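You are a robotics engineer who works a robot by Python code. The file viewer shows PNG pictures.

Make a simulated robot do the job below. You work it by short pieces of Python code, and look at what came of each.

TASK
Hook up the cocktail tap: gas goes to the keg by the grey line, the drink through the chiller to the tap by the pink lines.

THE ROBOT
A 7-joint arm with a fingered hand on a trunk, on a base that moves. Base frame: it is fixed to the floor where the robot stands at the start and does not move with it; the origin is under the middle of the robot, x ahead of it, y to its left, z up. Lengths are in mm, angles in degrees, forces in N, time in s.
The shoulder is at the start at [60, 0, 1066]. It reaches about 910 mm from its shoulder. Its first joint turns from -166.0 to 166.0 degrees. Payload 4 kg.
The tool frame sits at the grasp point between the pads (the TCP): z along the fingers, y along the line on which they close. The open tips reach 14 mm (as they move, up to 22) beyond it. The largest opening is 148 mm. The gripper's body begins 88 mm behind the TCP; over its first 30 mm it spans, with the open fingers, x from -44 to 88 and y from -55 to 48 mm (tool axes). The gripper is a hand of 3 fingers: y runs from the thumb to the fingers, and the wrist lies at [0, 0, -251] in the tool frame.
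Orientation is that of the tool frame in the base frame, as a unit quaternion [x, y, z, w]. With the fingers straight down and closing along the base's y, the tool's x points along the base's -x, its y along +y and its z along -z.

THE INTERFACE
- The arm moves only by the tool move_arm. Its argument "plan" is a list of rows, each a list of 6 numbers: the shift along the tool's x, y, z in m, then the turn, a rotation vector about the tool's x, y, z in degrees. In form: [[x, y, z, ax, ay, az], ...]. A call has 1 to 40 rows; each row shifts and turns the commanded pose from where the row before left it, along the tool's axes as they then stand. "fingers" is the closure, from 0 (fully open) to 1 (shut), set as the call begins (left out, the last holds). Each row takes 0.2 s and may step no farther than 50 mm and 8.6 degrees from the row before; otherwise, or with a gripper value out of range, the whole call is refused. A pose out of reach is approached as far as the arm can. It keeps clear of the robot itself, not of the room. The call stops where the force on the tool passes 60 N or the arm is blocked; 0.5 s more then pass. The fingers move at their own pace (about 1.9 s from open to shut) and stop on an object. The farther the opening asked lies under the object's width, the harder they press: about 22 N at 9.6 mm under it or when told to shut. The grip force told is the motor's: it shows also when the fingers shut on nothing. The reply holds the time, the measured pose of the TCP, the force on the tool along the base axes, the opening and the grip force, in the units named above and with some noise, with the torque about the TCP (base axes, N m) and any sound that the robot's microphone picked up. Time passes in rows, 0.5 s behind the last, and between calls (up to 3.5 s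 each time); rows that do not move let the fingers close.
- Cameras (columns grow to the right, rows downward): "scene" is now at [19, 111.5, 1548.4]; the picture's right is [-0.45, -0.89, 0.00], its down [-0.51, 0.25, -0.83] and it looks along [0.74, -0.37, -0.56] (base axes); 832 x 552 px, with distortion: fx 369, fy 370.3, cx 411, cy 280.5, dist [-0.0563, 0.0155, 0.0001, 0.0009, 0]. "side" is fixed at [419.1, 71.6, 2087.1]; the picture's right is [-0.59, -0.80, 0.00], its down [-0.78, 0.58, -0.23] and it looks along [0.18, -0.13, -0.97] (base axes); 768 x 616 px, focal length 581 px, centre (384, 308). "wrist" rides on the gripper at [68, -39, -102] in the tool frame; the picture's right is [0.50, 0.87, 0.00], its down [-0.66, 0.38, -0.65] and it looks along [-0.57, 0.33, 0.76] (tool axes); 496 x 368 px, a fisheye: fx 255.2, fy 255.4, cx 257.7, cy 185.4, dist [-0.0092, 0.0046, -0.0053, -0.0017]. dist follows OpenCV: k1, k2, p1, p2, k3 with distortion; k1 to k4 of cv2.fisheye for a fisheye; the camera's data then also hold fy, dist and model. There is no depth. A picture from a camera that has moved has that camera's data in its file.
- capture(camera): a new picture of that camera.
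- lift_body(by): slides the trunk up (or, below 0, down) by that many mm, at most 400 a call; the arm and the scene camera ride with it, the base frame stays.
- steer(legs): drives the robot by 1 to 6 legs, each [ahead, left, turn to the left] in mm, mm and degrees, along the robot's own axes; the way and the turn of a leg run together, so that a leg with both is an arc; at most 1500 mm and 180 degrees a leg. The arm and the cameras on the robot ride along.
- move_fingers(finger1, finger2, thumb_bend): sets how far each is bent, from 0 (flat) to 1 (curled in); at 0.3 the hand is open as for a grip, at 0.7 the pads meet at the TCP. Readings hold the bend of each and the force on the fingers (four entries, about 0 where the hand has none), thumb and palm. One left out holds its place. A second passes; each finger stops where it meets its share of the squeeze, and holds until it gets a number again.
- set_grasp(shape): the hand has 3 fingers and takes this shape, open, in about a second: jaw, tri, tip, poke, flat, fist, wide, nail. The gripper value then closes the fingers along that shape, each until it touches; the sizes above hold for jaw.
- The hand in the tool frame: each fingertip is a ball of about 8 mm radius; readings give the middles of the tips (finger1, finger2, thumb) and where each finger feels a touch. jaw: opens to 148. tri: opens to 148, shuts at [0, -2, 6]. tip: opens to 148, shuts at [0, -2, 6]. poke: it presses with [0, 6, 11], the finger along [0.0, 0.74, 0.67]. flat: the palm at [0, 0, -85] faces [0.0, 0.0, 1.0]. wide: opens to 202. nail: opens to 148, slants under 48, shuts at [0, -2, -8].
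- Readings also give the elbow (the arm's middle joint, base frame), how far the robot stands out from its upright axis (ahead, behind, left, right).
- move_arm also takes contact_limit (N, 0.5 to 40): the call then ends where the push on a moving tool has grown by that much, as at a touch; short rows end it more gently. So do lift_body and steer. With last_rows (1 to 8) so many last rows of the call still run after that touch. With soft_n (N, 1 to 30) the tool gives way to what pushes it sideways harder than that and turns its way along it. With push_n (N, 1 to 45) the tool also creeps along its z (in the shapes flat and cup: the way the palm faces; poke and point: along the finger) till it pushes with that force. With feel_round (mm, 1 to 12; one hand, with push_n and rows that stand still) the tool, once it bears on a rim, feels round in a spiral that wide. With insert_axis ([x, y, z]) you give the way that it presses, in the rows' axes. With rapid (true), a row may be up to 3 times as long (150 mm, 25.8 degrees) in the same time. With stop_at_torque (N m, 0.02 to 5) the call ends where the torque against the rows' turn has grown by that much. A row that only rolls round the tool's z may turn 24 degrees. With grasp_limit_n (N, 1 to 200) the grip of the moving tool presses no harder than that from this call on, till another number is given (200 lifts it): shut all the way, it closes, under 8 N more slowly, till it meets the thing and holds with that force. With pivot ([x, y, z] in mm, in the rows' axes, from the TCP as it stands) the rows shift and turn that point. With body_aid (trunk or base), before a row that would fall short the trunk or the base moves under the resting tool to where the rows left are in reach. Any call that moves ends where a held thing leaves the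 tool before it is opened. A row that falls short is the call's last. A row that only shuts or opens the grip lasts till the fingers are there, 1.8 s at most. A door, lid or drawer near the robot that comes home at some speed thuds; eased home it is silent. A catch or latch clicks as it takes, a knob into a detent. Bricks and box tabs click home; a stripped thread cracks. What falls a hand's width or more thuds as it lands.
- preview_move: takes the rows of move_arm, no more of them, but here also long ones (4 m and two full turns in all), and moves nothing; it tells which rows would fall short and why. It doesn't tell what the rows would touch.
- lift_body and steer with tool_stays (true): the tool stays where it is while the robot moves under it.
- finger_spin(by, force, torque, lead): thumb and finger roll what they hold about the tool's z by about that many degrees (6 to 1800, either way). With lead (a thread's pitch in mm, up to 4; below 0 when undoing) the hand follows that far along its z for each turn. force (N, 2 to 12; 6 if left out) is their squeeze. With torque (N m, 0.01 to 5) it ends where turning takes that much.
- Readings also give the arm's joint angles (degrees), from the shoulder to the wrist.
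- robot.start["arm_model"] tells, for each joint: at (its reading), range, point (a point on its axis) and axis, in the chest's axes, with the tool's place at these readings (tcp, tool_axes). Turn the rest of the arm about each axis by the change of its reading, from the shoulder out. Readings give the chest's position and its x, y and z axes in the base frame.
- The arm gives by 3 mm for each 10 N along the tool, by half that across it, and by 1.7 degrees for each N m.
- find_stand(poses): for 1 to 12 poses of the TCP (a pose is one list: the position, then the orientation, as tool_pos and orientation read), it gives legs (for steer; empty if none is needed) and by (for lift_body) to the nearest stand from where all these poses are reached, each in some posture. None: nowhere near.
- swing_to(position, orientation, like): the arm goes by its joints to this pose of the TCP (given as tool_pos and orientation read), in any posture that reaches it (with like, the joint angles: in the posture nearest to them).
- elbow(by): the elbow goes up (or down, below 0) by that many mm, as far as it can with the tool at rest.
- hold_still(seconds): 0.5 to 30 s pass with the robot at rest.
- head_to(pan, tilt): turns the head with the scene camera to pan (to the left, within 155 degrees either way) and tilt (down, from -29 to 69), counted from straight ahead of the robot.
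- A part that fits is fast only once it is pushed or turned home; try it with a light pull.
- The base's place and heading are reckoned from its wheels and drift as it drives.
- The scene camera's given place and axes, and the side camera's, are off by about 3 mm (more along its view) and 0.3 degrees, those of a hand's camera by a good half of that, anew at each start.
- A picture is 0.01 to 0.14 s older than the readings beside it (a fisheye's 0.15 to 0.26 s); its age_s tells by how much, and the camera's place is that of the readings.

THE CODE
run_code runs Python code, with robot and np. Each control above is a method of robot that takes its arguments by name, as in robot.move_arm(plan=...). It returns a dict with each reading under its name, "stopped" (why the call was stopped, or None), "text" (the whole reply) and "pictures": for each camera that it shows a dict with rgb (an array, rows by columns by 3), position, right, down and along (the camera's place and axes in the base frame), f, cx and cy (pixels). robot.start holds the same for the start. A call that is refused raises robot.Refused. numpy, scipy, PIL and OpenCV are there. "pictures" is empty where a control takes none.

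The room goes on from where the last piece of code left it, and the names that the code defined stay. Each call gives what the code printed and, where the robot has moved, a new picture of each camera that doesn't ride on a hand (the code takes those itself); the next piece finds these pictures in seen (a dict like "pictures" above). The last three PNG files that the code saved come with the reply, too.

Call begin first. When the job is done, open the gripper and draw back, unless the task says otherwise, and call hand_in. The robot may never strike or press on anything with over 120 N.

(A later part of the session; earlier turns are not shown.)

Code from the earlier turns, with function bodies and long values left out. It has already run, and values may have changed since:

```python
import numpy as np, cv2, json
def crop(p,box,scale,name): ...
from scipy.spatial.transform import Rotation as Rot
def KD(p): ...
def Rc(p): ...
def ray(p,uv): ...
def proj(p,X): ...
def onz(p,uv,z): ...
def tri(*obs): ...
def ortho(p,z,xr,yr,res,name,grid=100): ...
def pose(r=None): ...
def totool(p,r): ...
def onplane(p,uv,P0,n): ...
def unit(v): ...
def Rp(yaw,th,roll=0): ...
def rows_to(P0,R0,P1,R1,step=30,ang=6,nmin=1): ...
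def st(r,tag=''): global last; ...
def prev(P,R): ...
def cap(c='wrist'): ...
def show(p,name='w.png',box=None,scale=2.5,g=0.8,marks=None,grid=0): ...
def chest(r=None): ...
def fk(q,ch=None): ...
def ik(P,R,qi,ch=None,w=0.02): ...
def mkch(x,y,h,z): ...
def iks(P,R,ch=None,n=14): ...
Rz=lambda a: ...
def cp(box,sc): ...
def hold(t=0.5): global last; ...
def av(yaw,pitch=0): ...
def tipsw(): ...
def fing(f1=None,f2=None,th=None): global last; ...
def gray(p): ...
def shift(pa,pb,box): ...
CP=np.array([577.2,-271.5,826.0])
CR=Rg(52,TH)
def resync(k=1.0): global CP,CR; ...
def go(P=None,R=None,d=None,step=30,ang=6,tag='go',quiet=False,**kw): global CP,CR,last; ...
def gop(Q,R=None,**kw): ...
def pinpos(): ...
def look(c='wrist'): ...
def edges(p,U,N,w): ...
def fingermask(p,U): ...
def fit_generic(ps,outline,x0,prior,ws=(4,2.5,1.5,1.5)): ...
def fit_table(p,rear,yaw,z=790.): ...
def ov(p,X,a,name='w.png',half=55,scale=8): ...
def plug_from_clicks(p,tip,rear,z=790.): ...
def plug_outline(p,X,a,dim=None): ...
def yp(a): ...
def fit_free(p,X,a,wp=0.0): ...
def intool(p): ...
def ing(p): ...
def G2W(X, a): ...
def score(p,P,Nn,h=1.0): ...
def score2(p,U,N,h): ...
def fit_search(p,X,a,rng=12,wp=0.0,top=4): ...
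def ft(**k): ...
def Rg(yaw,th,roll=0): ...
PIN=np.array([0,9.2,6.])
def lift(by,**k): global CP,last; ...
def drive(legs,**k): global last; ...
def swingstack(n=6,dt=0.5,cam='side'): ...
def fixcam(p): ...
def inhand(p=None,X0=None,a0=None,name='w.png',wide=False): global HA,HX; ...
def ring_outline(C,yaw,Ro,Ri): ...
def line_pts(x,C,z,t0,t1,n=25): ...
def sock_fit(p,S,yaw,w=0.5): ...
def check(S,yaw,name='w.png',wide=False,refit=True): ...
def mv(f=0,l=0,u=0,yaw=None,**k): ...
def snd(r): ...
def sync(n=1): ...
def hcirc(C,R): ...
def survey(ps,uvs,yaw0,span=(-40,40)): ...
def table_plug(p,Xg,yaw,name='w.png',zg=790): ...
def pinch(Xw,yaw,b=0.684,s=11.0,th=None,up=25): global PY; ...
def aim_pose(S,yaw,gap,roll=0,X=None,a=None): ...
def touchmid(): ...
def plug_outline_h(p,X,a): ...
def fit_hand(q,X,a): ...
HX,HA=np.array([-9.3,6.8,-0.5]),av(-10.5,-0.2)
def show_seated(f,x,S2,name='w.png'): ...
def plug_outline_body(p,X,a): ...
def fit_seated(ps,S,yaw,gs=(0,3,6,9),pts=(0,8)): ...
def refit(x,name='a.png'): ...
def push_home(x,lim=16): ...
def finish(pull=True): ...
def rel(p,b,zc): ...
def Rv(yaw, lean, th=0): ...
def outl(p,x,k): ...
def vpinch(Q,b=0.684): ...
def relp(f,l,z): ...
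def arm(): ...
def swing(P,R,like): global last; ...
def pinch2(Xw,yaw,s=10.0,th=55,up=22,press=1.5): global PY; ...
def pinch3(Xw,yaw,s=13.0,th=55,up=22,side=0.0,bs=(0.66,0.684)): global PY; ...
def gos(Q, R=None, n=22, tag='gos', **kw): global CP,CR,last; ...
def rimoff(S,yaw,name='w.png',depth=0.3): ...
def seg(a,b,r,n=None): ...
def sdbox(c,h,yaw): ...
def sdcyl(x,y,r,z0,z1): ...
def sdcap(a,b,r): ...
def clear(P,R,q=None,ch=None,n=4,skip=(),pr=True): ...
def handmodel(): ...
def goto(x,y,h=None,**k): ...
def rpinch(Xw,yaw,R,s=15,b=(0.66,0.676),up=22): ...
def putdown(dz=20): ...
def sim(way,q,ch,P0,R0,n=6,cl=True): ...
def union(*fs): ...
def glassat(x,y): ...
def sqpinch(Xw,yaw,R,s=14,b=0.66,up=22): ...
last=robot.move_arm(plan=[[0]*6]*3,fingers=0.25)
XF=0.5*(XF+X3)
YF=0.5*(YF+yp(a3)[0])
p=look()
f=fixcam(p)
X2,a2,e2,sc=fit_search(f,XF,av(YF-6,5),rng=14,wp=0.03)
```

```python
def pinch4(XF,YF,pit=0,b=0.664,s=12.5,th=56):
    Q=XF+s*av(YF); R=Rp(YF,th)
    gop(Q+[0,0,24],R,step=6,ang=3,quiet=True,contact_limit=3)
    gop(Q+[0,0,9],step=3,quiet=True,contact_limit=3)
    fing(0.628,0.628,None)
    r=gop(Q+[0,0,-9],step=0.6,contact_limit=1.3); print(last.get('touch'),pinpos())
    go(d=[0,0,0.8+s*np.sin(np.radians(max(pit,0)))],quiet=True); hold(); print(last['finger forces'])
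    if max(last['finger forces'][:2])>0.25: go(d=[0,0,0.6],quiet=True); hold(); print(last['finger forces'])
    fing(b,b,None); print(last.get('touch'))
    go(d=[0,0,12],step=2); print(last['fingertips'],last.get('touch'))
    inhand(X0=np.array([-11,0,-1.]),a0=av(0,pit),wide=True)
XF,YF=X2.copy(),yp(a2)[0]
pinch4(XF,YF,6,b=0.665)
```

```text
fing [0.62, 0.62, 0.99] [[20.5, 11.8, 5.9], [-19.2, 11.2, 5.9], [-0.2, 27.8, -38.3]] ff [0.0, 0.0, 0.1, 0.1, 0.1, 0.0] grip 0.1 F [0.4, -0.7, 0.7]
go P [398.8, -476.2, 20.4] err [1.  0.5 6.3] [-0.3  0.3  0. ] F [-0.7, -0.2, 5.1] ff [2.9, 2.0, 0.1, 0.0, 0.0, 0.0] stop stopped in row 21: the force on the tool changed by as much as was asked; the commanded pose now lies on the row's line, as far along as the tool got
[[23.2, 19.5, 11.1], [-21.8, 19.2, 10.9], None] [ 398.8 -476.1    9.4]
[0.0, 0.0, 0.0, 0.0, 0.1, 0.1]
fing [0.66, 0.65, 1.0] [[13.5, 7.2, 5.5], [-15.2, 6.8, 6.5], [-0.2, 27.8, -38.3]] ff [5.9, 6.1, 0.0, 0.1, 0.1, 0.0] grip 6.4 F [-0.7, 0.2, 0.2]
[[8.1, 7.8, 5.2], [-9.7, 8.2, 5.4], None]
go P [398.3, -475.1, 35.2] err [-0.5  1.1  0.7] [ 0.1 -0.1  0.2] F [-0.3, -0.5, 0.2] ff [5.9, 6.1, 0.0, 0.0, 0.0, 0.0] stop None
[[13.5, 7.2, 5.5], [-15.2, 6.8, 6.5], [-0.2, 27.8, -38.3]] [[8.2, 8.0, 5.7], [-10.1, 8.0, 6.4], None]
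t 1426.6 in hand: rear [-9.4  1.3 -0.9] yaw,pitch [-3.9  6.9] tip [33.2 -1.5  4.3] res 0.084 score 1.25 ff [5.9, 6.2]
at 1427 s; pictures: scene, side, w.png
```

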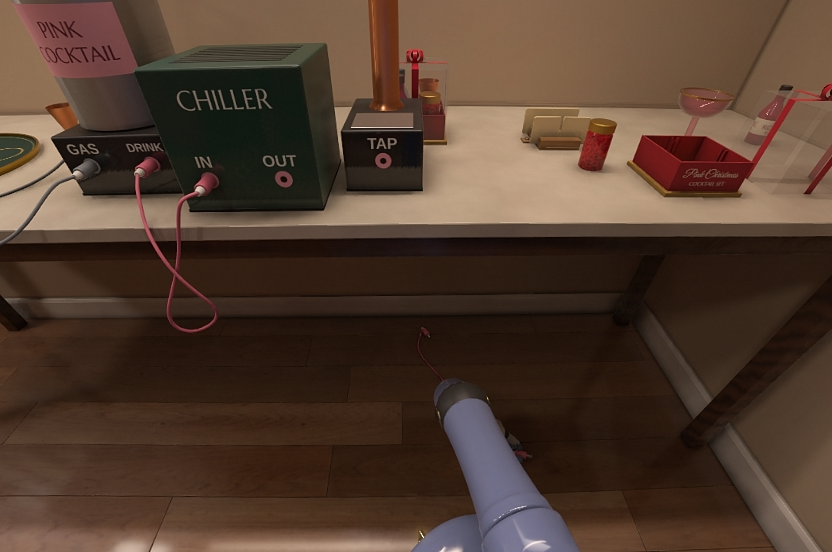

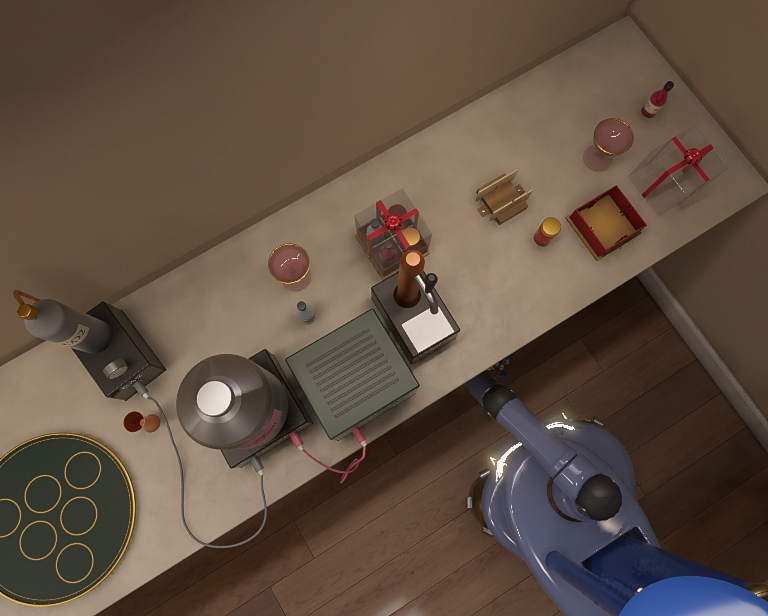

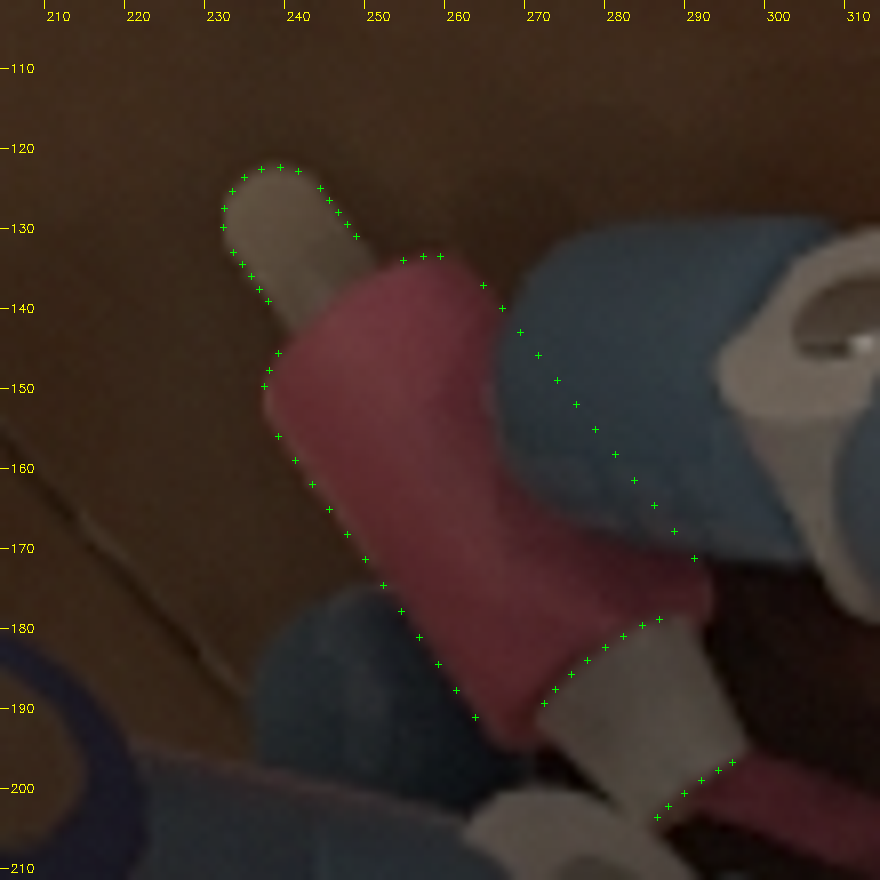

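```python
q=np.array(last['joint angles'])
q1,P1,R1=sim([([335,-430,130],Rp(-92,64))],q,chest(),CP,CR)
ch=mkch(-110,-325,-6.9,576); P0,R0,_=fk(q1,ch); print(P0)
ch=mkch(-110,-325,-6.9,906); P0,R0,_=fk(q1,ch); Q0=P0+R0@PIN
q2,P2,R2=sim([(Q0+[0,0,60],Rp(-92,88)),(Q0+[0,0,200],Rp(-92,106))],q1,ch,P0,R0)
ch=mkch(-110,-325,-6.9,1150); P0,R0,_=fk(q2,ch); print(P0)
wayL=[([300,-450,1100],Rp(-75,108)),([310,-340,1500],Rp(-55,108)),([600,-345,1495],Rp(-45,108)),([500,-335,1385],Rp(-45,100)),([440,-250,1250],Rp(-45,90)),([400,-120,1080],Rp(-30,75)),([380,0,900],Rp(-8,55)),([440,0,831],Rp(-3,40))]
_=sim(wayL,q2,ch,P0,R0)
```

```text
[ 335 -430  130] [-34.  86. -16.  99. -60.  48.  -4.] 0.0 el [ 294. -129.  564.] wr [ 343. -203.  251.] d 485.0   upper-counter 119, fore-counter 123, upper-apron 134
[ 294.3 -484.4  141.1]
[ 294. -486.  520.] [-40.  94. -17.  89. -53.  72.  -8.] 0.0 el [ 235. -159.  849.] wr [ 303. -230.  538.] d 520.0   fore-counter 63, fore-apron 90, neck-counter 105
[ 294. -486.  660.] [-46.  86. -24. 101. -53.  83. -10.] 0.0 el [ 223. -132.  896.] wr [ 303. -237.  598.] d 478.0   palm-counter 66, fore-counter 74, neck-counter 80
[ 294.5 -477.4  911.4]
[ 300 -450 1100] [-63.  55. -34. 132. -72.  81.  -7.] 0.0 el [ 132. -101. 1317.] wr [ 236. -211. 1029.] d 333.0   neck-counter 92, fore-counter 100, neck-apron 116
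[ 310 -340 1500] [ -86.  -13.  -31.  118. -111.  109.  -79.] 0.0 el [ -40. -381. 1485.] wr [ 168. -138. 1429.] d 404.0   neck-chiller 245, fore-chiller 253, neck-spout 269
[ 600 -345 1495] [-52.  30. -41.  74. -98.  56. -68.] 0.0 el [ 103. -213. 1428.] wr [ 425. -170. 1424.] d 572.0   neck-handle 237, fore-handle 245, palm-handle 267
[ 500 -335 1385] [ -66.   16.  -40.  106. -103.   70.  -56.] 0.0 el [  29. -243. 1467.] wr [ 320. -155. 1349.] d 456.0   f2-handle 221, palm-handle 226, neck-handle 237
[ 440 -250 1250] [-74.  22. -31. 114. -87.  77. -46.] 0.0 el [  28. -197. 1450.] wr [ 258.  -69. 1259.] d 420.0   f2-handle 142, thumb-handle 179, f2-spout 183
[ 400 -120 1080] [-78.  34. -20. 116. -81.  65. -33.] 0.0 el [  32. -130. 1409.] wr [ 187.    3. 1155.] d 411.0   f2-chiller 111, f2-spout 135, thumb-chiller 139
[380   0 900] [-74.  50. -12. 110. -94.  41. -24.] 0.0 el [  63.  -77. 1341.] wr [ 177.   29. 1055.] d 437.0   f2-chiller 57, f1-chiller 72, thumb-chiller 99
[440   0 831] [-60.  57.  -9.  98. -90.  23. -43.] 0.0 el [ 136.  -96. 1305.] wr [ 282.    8. 1034.] d 490.0   f1-chiller 15, thumb-chiller 16, f2-chiller 17
at 1427 s; pictures: none, as the robot has not moved
```

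```python
gos([335,-430,130],Rp(-92,64),n=12)
goto(-110,-325); arm()
lift(330)
gos(pinpos()+[0,0,60],Rp(-92,90),n=14)
inhand(X0=HX,a0=HA); print(last['fingertips'],last.get('touch'),pinpos())
```

```text
gos P [335.4, -430.0, 142.5] err [ 0.4 -1.4  1.6] [ 0.2 -0.1 -0.3] ff [5.9, 6.1] tips [[13.5, 7.2, 5.5], [-15.2, 6.8, 6.5]] stop None
base [-108.7, -327.8, -6.9] tool [295.0, -486.2, 142.6] stop None ff [5.9, 6.1, 0.0, 0.1, 0.0, 0.0]
q [-34.8  85.9 -16.4  99.3 -59.4  47.2  -4.4] elbow [255.2, -183.6, 565.2] wrist [ 303. -262.  252.] chest [-108.4, -326.2, 574.6] out [473.0, 323.0, 329.0, 322.0]
lift [295.8, -486.3, 471.7] [-340.0, 250.0] None
gos P [296.0, -480.9, 529.4] err [ 0.   0.7 -0.6] [ 0.3 -0.   0.1] ff [5.9, 5.9] tips [[13.5, 7.2, 5.5], [-15.3, 7.8, 6.1]] stop None
t 1440.0 in hand: rear [-9.5  0.9 -2. ] yaw,pitch [-2.9 10.7] tip [32.7 -1.3  6. ] res 0.064 score 1.38 ff [5.8, 5.9]
[[13.5, 7.2, 5.5], [-15.3, 7.8, 6.1], [-0.2, 27.8, -38.3]] [[8.4, 7.8, 6.3], [-10.0, 9.3, 7.0], None] [ 295.8 -487.6  520.8]
at 1440 s; pictures: scene, side, w.png
```

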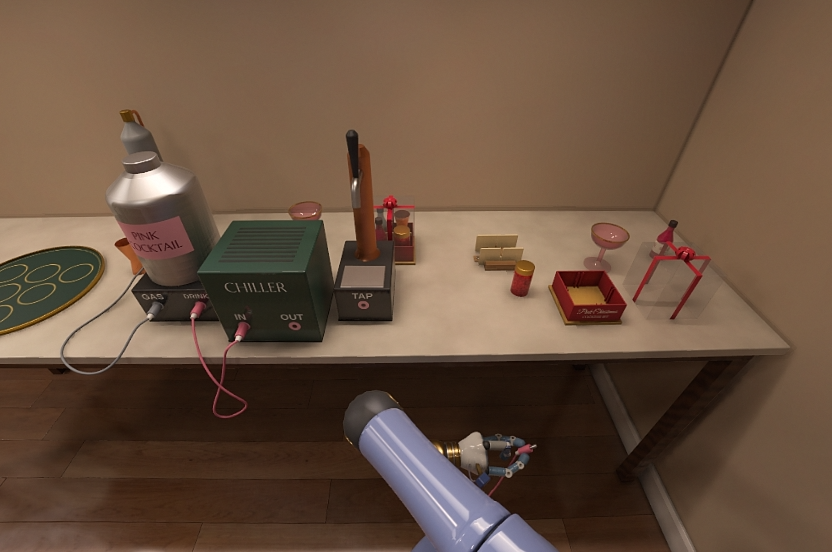

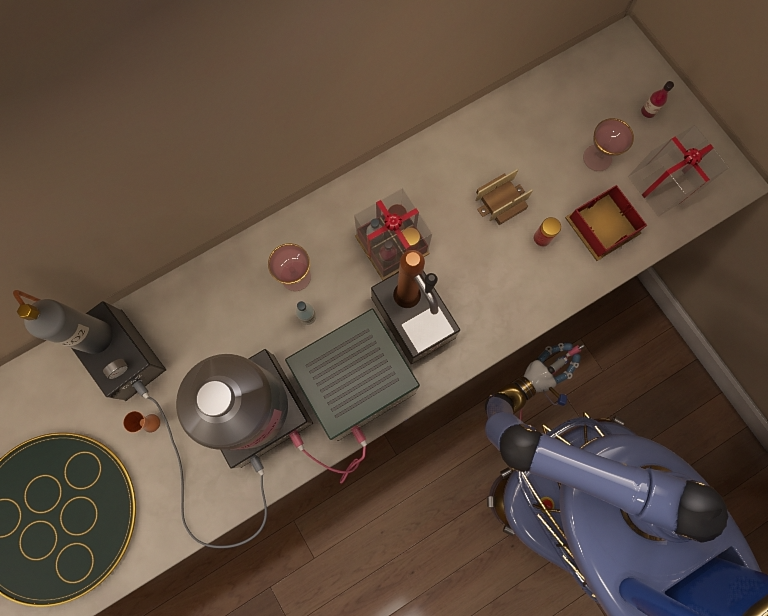

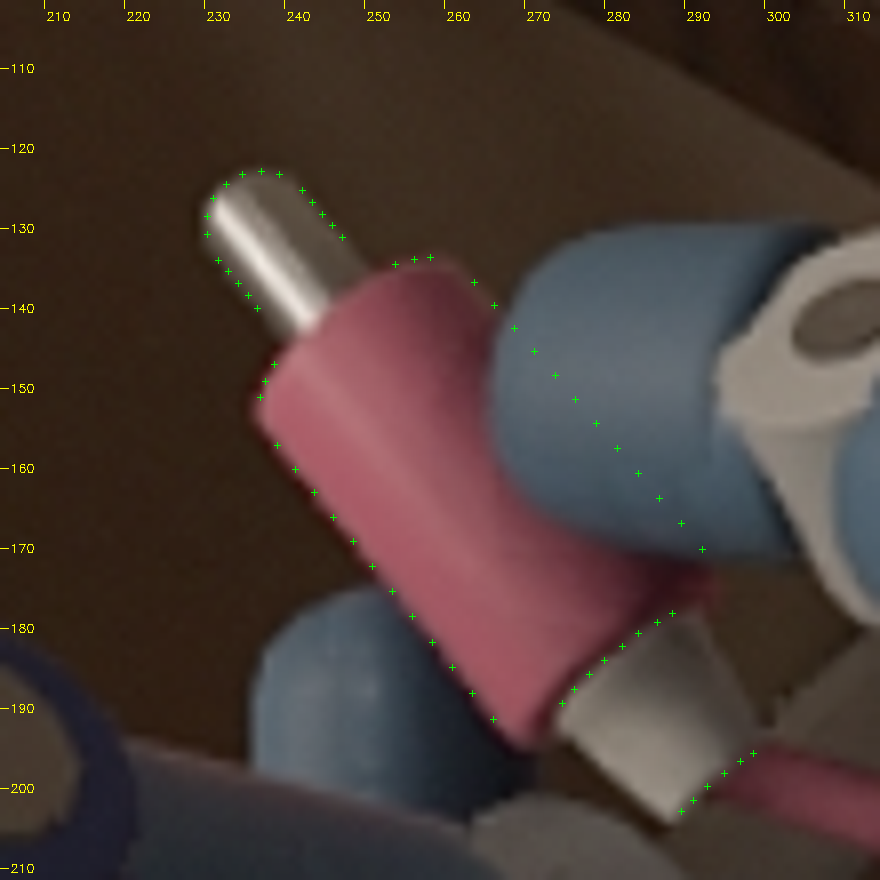

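```python
gos(pinpos()+[0,0,160],Rp(-92,112),n=24)
lift(240); arm()
q=np.array(last['joint angles'])
wayU=[([305,-470,1120],Rp(-88,112)),([325,-380,1505],Rp(-72,112)),([600,-345,1495],Rp(-45,112))]
_=sim(wayU,q,chest(),CP,CR)
inhand(X0=HX,a0=HA); print(last['fingertips'],last.get('touch'),pinpos())
```

```text
gos P [295.9, -479.3, 687.3] err [-0.2 -0.7  0.2] [ 0.1  0.1 -0.3] ff [5.8, 5.7] tips [[13.5, 7.2, 5.5], [-15.3, 7.8, 6.1]] stop None
lift [295.2, -478.0, 926.8] [-580.0, 10.0] None
q [-46.7  88.2 -26.3  99.9 -52.5  86.6 -10.7] elbow [219.2, -128.6, 1126.3] wrist [ 306. -245.  834.] chest [-107.2, -324.7, 1147.3] out [473.0, 322.0, 329.0, 322.0]
[ 305 -470 1120] [-57.  57. -38. 123. -66.  86. -18.] 0.0 el [ 160. -115. 1305.] wr [ 297. -229. 1032.] d 377.0   neck-counter 78, fore-counter 86, neck-apron 102
[ 325 -380 1505] [ -86.   -2.  -47.  109. -109.  110.  -78.] 0.0 el [ -18. -321. 1485.] wr [ 250. -150. 1417.] d 441.0   neck-chiller 209, neck-spout 212, fore-chiller 217
[ 600 -345 1495] [ -54.   31.  -45.   76. -102.   56.  -62.] 0.0 el [ 106. -205. 1422.] wr [ 429. -174. 1407.] d 565.0   neck-handle 221, fore-handle 229, palm-handle 261
t 1450.9 in hand: rear [-8.9  1.6 -3.3] yaw,pitch [-2.8 11.5] tip [33.2 -0.5  5.3] res 0.1 score 1.18 ff [5.9, 5.6]
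[[13.5, 7.2, 5.5], [-15.3, 7.8, 6.1], [-0.2, 27.8, -38.3]] [[6.9, 8.3, 5.3], [-10.5, 9.1, 7.6], None] [ 294.8 -487.   920.5]
at 1451 s; pictures: scene, side, w.png
```

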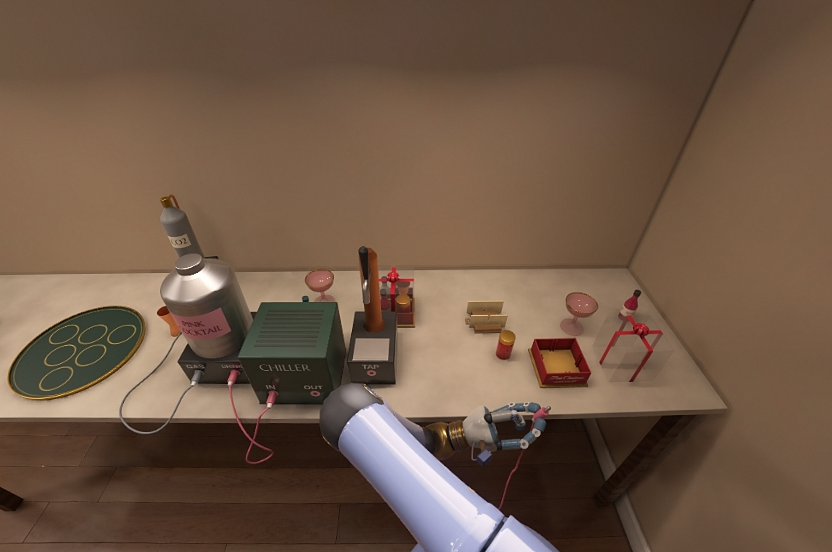

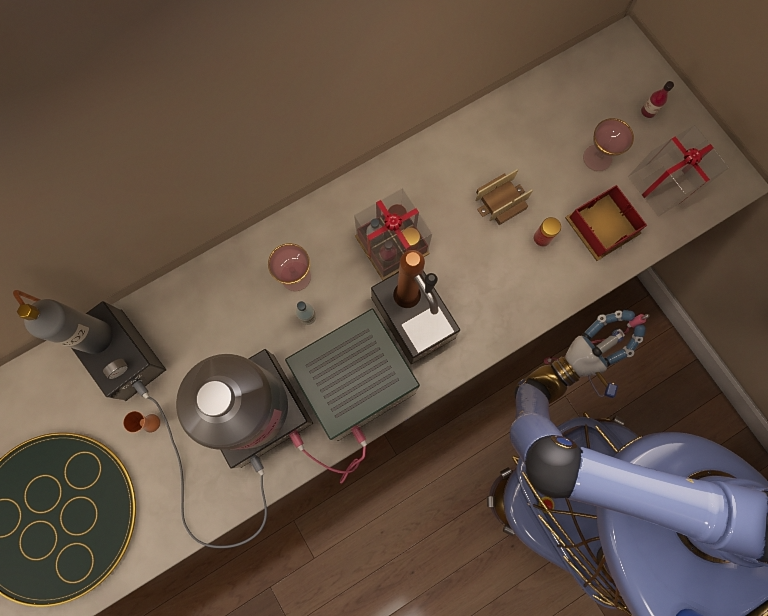

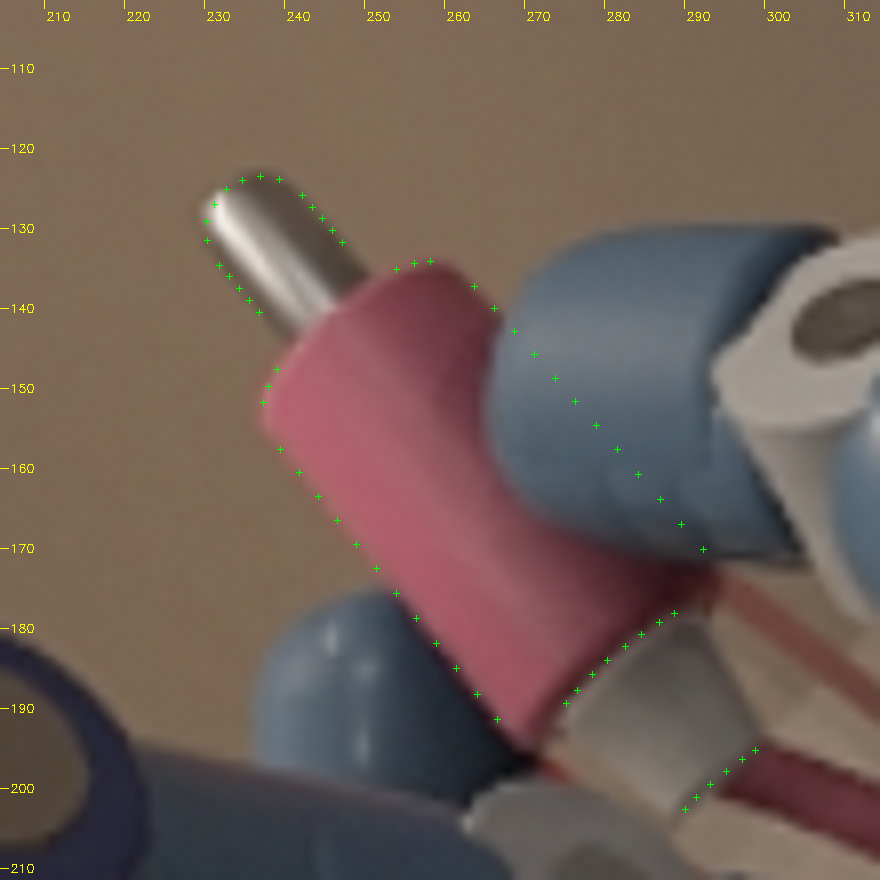

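```python
import inspect
print(pinpos(), CP)
```

```text
[ 294.8 -487.   920.5] [ 295.2 -478.   926.8]
at 1451 s; pictures: none, as the robot has not moved
```

```python
hold(); print(last['finger forces'], last['fingertips'], last['arm joints'] if 'arm joints' in last else list(last.keys()))
r=gos([305,-470,1120],Rp(-88,112),n=16)
inhand(X0=HX,a0=HA)
```

```text
[5.8, 5.6, 0.1, 0.0, 0.1, 0.0] [[13.5, 7.2, 5.5], [-15.3, 7.8, 6.1], [-0.2, 27.8, -38.3]] ['stopped', 'text', 'clock', 'tool_pos', 'orientation', 'force', 'mean force', 'ft_torque', 'opening', 'gripper_force', 'shape', 'bend', 'finger forces', 'fingertips', 'touch', 'joint angles', 'elbow', 'trunk travel left (down, up)', 'robot x, y, heading', 'stands out', 'chest position', 'chest axes', 'head pan, tilt', 'pictures']
gos P [303.8, -461.1, 1125.8] err [-0.9 -0.1 -0.5] [ 0.1 -0.   0.3] ff [5.7, 5.3] tips [[13.5, 7.2, 5.5], [-15.3, 7.8, 6.1]] stop None
t 1459.3 in hand: rear [-8.6  1.9 -3.9] yaw,pitch [-3.2 12.7] tip [33.3 -0.4  5.5] res 0.065 score 1.2 ff [5.7, 5.5]
at 1459 s; pictures: scene, side, w.png
```

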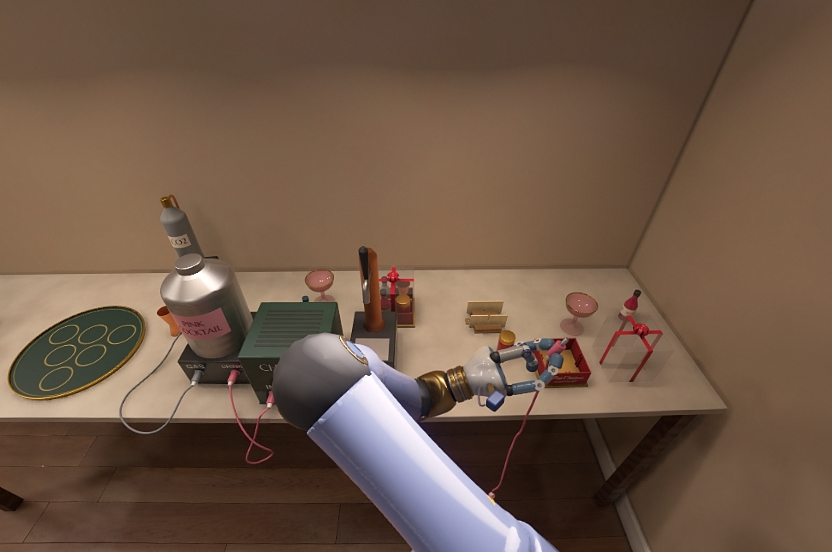

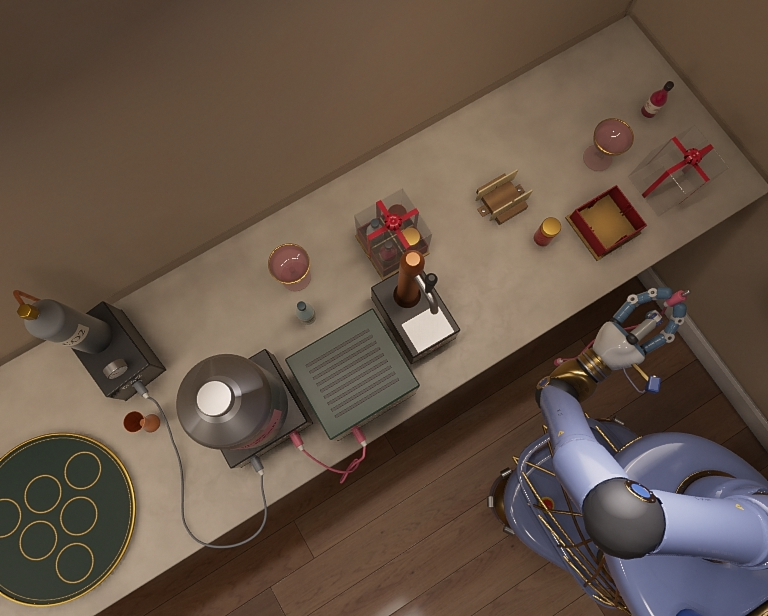

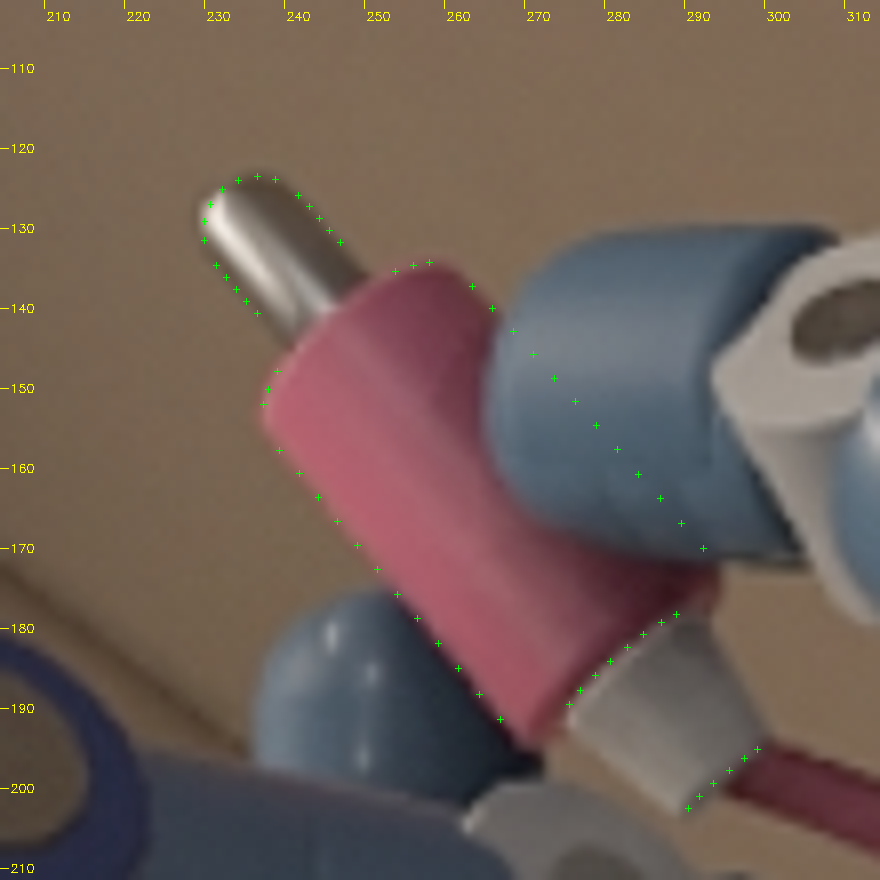

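```python
q0=np.array(last['joint angles']); print(q0, last['chest position'])
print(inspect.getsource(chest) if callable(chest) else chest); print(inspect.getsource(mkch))
ch=chest(last) if len(inspect.signature(chest).parameters) else chest()
way=[([325,-380,1505],Rp(-72,110)),([600,-345,1495],Rp(-45,110)),([600,-345,1462],Rp(-45,110)),([500,-335,1385],Rp(-45,100)),([440,-250,1250],Rp(-45,90)),([400,-120,1080],Rp(-30,75)),([380,0,900],Rp(-8,55))]
sim(way,q0,ch,CP,CR);
```

```text
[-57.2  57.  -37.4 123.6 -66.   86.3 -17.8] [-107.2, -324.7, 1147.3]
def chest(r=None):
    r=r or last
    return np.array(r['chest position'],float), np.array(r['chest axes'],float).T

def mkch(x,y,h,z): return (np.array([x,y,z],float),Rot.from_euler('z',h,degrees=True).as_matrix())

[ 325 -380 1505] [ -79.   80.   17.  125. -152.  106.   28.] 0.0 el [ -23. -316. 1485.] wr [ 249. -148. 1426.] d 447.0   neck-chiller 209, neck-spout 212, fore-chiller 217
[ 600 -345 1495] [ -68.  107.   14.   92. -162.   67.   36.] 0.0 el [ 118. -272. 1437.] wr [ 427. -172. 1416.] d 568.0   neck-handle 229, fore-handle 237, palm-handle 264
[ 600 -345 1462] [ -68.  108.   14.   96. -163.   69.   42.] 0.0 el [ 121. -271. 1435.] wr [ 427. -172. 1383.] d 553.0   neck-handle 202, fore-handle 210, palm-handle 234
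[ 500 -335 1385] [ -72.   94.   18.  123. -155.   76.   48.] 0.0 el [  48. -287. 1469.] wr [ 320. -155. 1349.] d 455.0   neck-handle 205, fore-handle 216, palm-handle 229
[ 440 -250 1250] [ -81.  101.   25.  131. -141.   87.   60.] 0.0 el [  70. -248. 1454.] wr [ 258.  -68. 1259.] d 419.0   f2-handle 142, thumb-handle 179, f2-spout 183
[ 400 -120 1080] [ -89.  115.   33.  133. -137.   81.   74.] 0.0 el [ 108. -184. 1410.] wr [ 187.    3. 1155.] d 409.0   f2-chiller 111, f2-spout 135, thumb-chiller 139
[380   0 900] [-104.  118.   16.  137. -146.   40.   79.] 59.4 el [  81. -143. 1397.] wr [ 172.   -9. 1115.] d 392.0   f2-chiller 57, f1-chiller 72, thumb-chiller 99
at 1459 s; pictures: none, as the robot has not moved
```

```python
def prevway(way):
    rows=[];Pp,Rp_=CP.copy(),CR.copy()
    for Q,R in way:
        Pt=np.array(Q,float)-R@PIN
        rows.append([float(x) for x in list(Rp_.T@(Pt-Pp)/1000)+list(np.degrees(Rot.from_matrix(Rp_.T@R).as_rotvec()))]); Pp,Rp_=Pt,R
    r=robot.preview_move(plan=rows); print(r['text'])
prevway(way)
```

```text
every row is in reach
fingertips at the last pose, as now bent (base frame): [[377.0, -13.0, 902.0], [381.0, 15.0, 901.0], [332.0, 6.0, 910.0]]
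at 1460 s; pictures: scene, side
```

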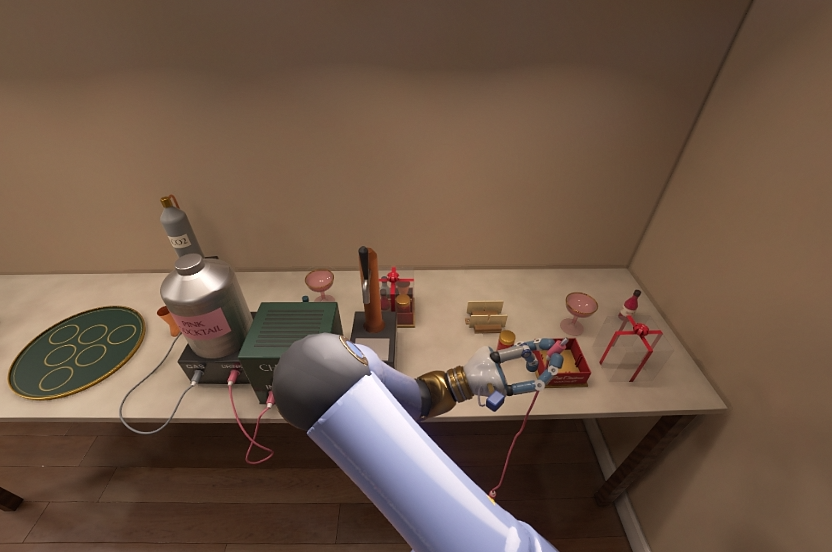

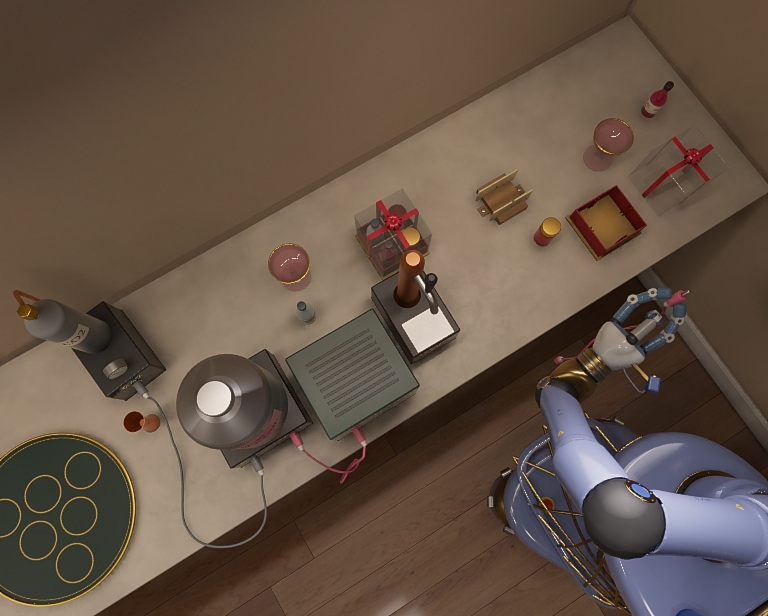

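```python
r=gos([322,-390,1505],Rp(-72,110),n=32); print(last['joint angles'],last['chest position'],last['elbow'])
inhand(X0=HX,a0=HA)
```

```text
gos P [317.4, -381.2, 1511.6] err [-1.9  0.4  0. ] [-0.2  0.   0.2] ff [5.5, 5.1] tips [[13.5, 7.2, 5.5], [-15.3, 7.8, 6.1]] stop None
[-84.2, -3.5, -44.6, 109.5, -108.5, 109.9, -78.7] [-107.3, -324.8, 1147.3] [-23.8, -332.9, 1484.5]
t 1467.8 in hand: rear [-9.7  0.6 -2.7] yaw,pitch [-2.5 12.9] tip [32.2 -1.2  6.9] res 0.06 score 1.06 ff [5.4, 5.1]
at 1468 s; pictures: scene, side, w.png
```

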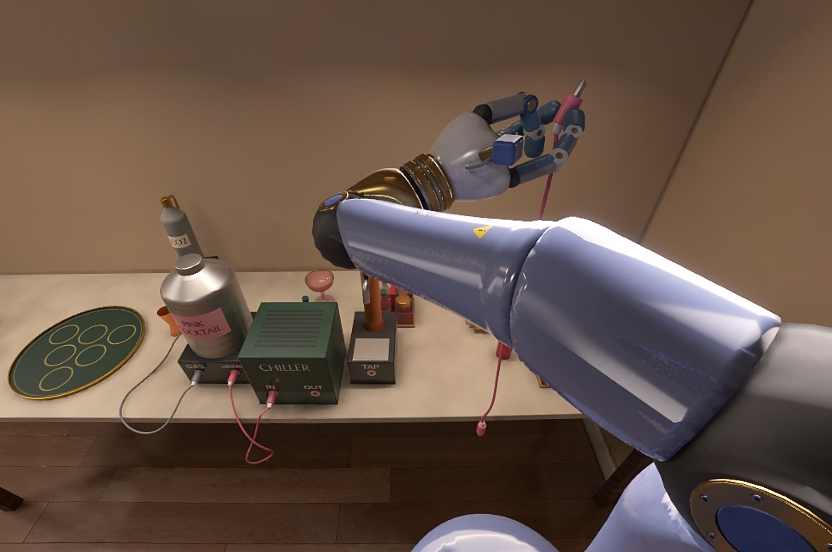

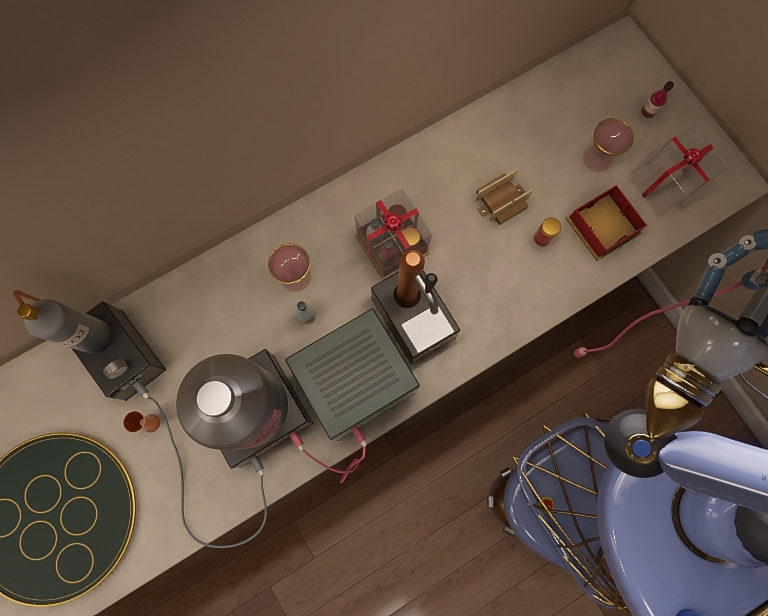

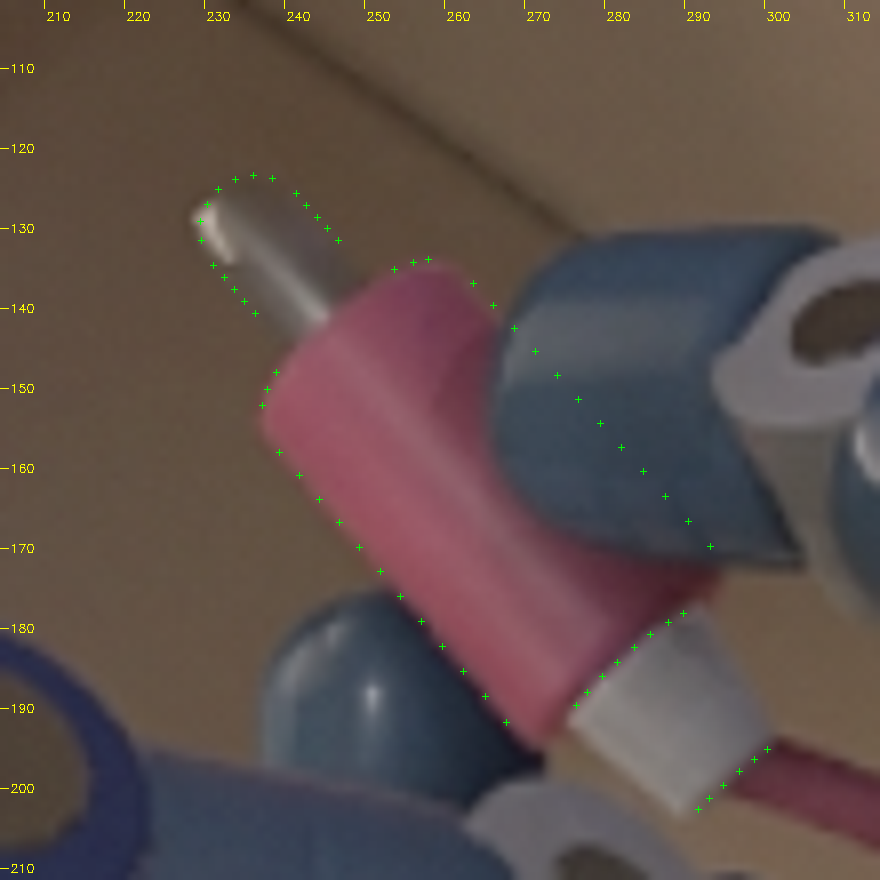

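```python
X,e=tri((seen['scene'],(481,428)),(seen['side'],(580,353))); print(X,e)
way=[([600,-345,1497],Rp(-45,110)),([600,-345,1462],Rp(-45,110)),([500,-335,1385],Rp(-45,100)),([440,-250,1250],Rp(-45,90)),([400,-120,1080],Rp(-30,75)),([380,0,900],Rp(-8,55))]
prevway(way)
sim(way,np.array(last['joint angles']),chest(),CP,CR);
```

```text
[ 321.9 -379.8  853.3] [1.4 1.4]
every row is in reach
fingertips at the last pose, as now bent (base frame): [[377.0, -13.0, 902.0], [381.0, 14.0, 901.0], [332.0, 6.0, 910.0]]
[ 600 -345 1497] [ 74.  12.  85.  91. -53.  18.  -0.] 0.0 el [ 148.  -87. 1275.] wr [ 427. -172. 1418.] d 569.0   neck-handle 231, fore-handle 239, palm-handle 266
[ 600 -345 1462] [ 73.   7.  85.  96. -52.  16.   3.] 0.0 el [ 147.  -74. 1248.] wr [ 427. -172. 1383.] d 554.0   neck-handle 202, fore-handle 210, palm-handle 234
[ 500 -335 1385] [ 51.   9.  86. 123. -53.  12.  -2.] 0.0 el [  37.  -23. 1257.] wr [ 320. -155. 1349.] d 455.0   neck-handle 205, fore-handle 216, palm-handle 229
[ 440 -250 1250] [ 34.   2.  94. 131. -48.  25.   2.] 0.0 el [ -57.   -0. 1214.] wr [ 258.  -68. 1259.] d 419.0   f2-handle 142, thumb-handle 179, f2-spout 183
[ 400 -120 1080] [ 21.   2. 112. 133. -39.  24.   8.] 0.0 el [-134.  -10. 1205.] wr [ 187.    3. 1155.] d 409.0   f2-chiller 111, f2-spout 135, thumb-chiller 139
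[380   0 900] [ 28.   9. 136. 127. -36.   5.   3.] 0.0 el [ -96.   -7. 1228.] wr [ 177.   29. 1055.] d 435.0   f2-chiller 57, f1-chiller 72, thumb-chiller 99
at 1468 s; pictures: scene, side
```

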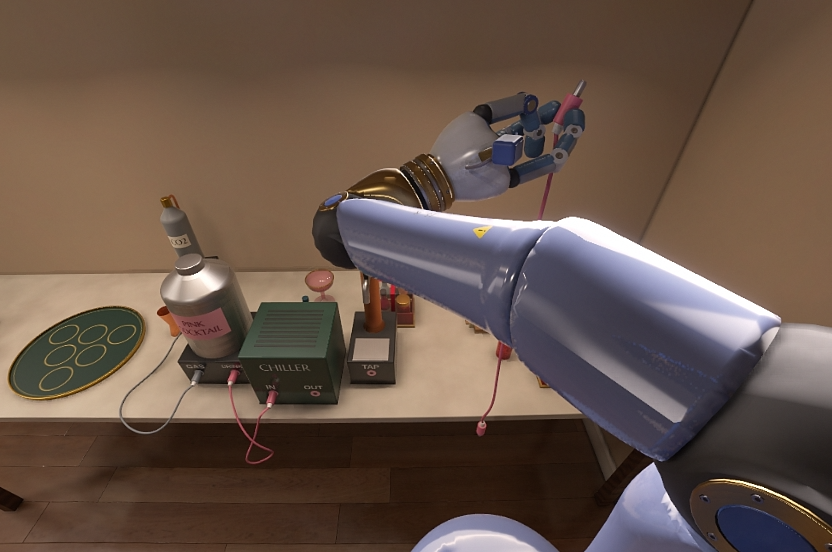

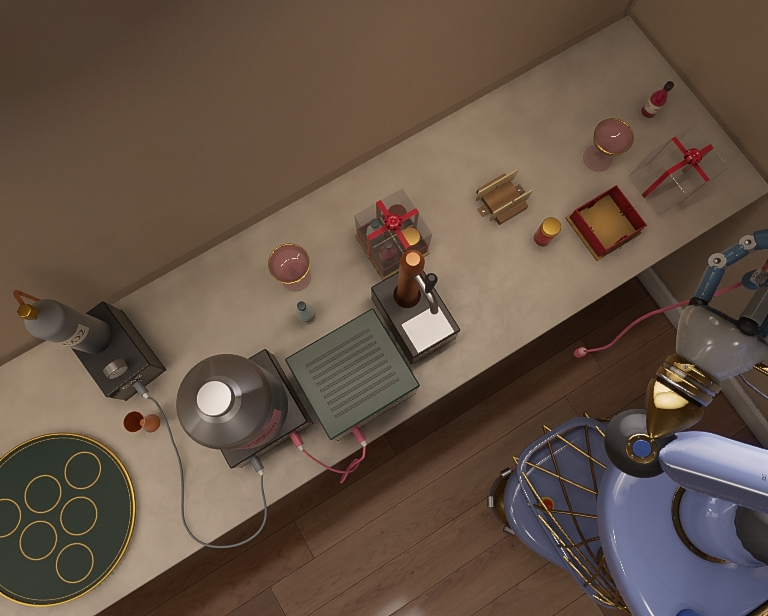

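```python
r=gos([600,-350,1497],Rp(-45,110),n=34); print(last['joint angles'],last['chest position'],last['elbow'])
inhand(X0=HX,a0=HA)
```

```text
gos P [591.9, -343.1, 1504.8] err [-1.9  0.7  1.2] [0.1 0.  0.4] ff [5.4, 5.2] tips [[13.5, 7.2, 5.5], [-15.3, 7.8, 6.1]] stop None
[-55.8, 31.5, -48.9, 74.7, -97.5, 52.8, -65.1] [-108.1, -324.1, 1144.9] [100.2, -203.5, 1417.1]
t 1475.5 in hand: rear [-9.1  1.1 -3.6] yaw,pitch [-2.1 13.5] tip [32.7 -0.4  6.4] res 0.061 score 1.23 ff [5.4, 5.2]
at 1476 s; pictures: scene, side, w.png
```

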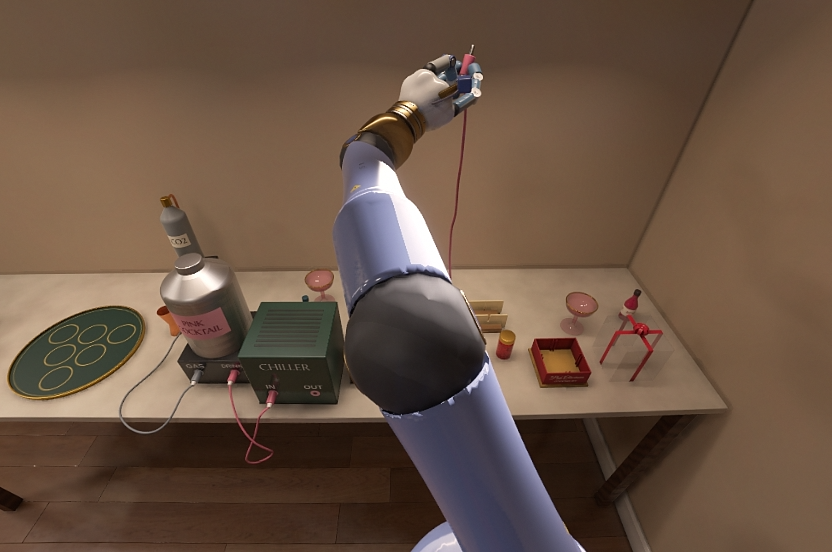

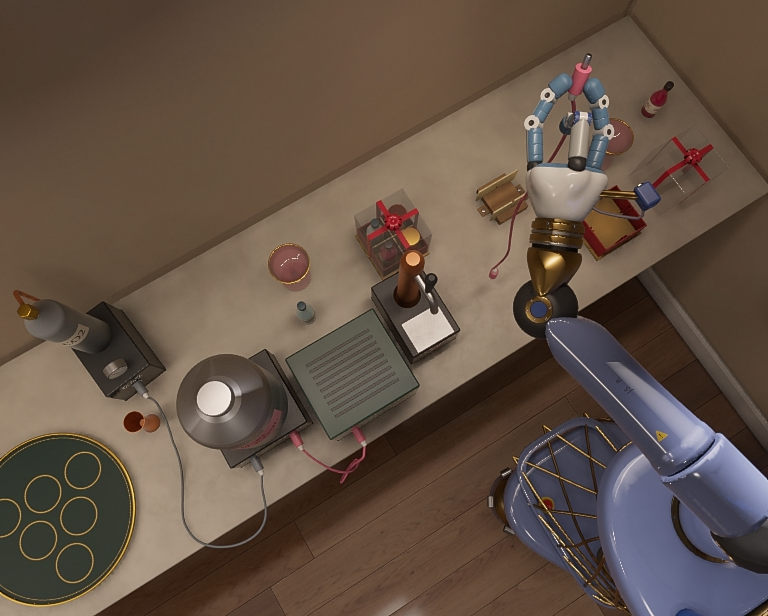

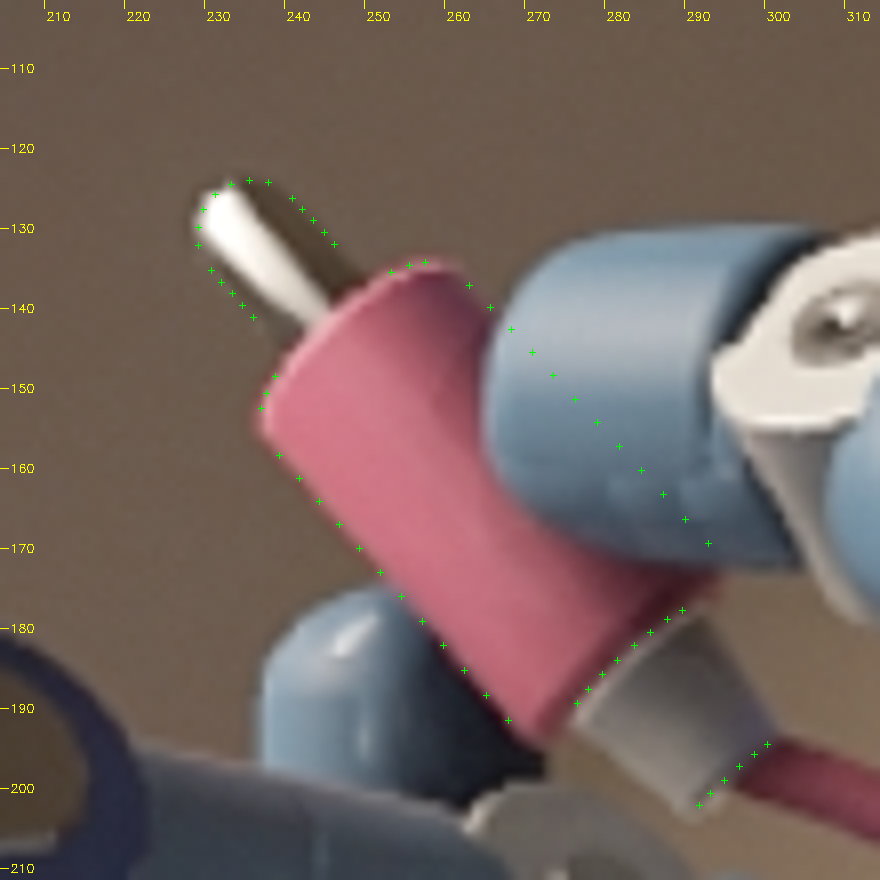

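```python
print(onz(seen['side'],(494,273),845))
r=gos([635,-365,1490],Rp(-45,110),n=10)
r=gos([635,-365,1456],Rp(-45,110),n=8)
r=gos([535,-355,1385],Rp(-45,100),n=16); print(last['joint angles'])
inhand(X0=HX,a0=HA,name=None)
```

```text
[ 571.1 -345.   845. ]
gos P [628.8, -357.2, 1497.8] err [0.  1.6 1.2] [0.1 0.  0.4] ff [5.4, 5.2] tips [[13.5, 7.2, 5.5], [-15.3, 7.8, 6.1]] stop None
gos P [628.6, -356.2, 1462.8] err [-0.2  2.6  0.2] [-0.  -0.   0.4] ff [5.4, 5.1] tips [[13.5, 7.2, 5.5], [-15.3, 7.8, 6.1]] stop None
gos P [529.1, -348.4, 1394.2] err [-0.6  1.3  1.2] [-0.2 -0.3  0.5] ff [5.3, 5.2] tips [[13.5, 7.2, 5.5], [-15.3, 7.8, 6.1]] stop None
[-67.1, 21.6, -48.8, 100.7, -101.3, 60.4, -54.1]
t 1487.6 in hand: rear [-8.4  1.8 -4.7] yaw,pitch [-2.1 14. ] tip [33.2  0.3  5.7] res 0.067 score 1.2 ff [5.2, 5.1]
at 1488 s; pictures: scene, side
```

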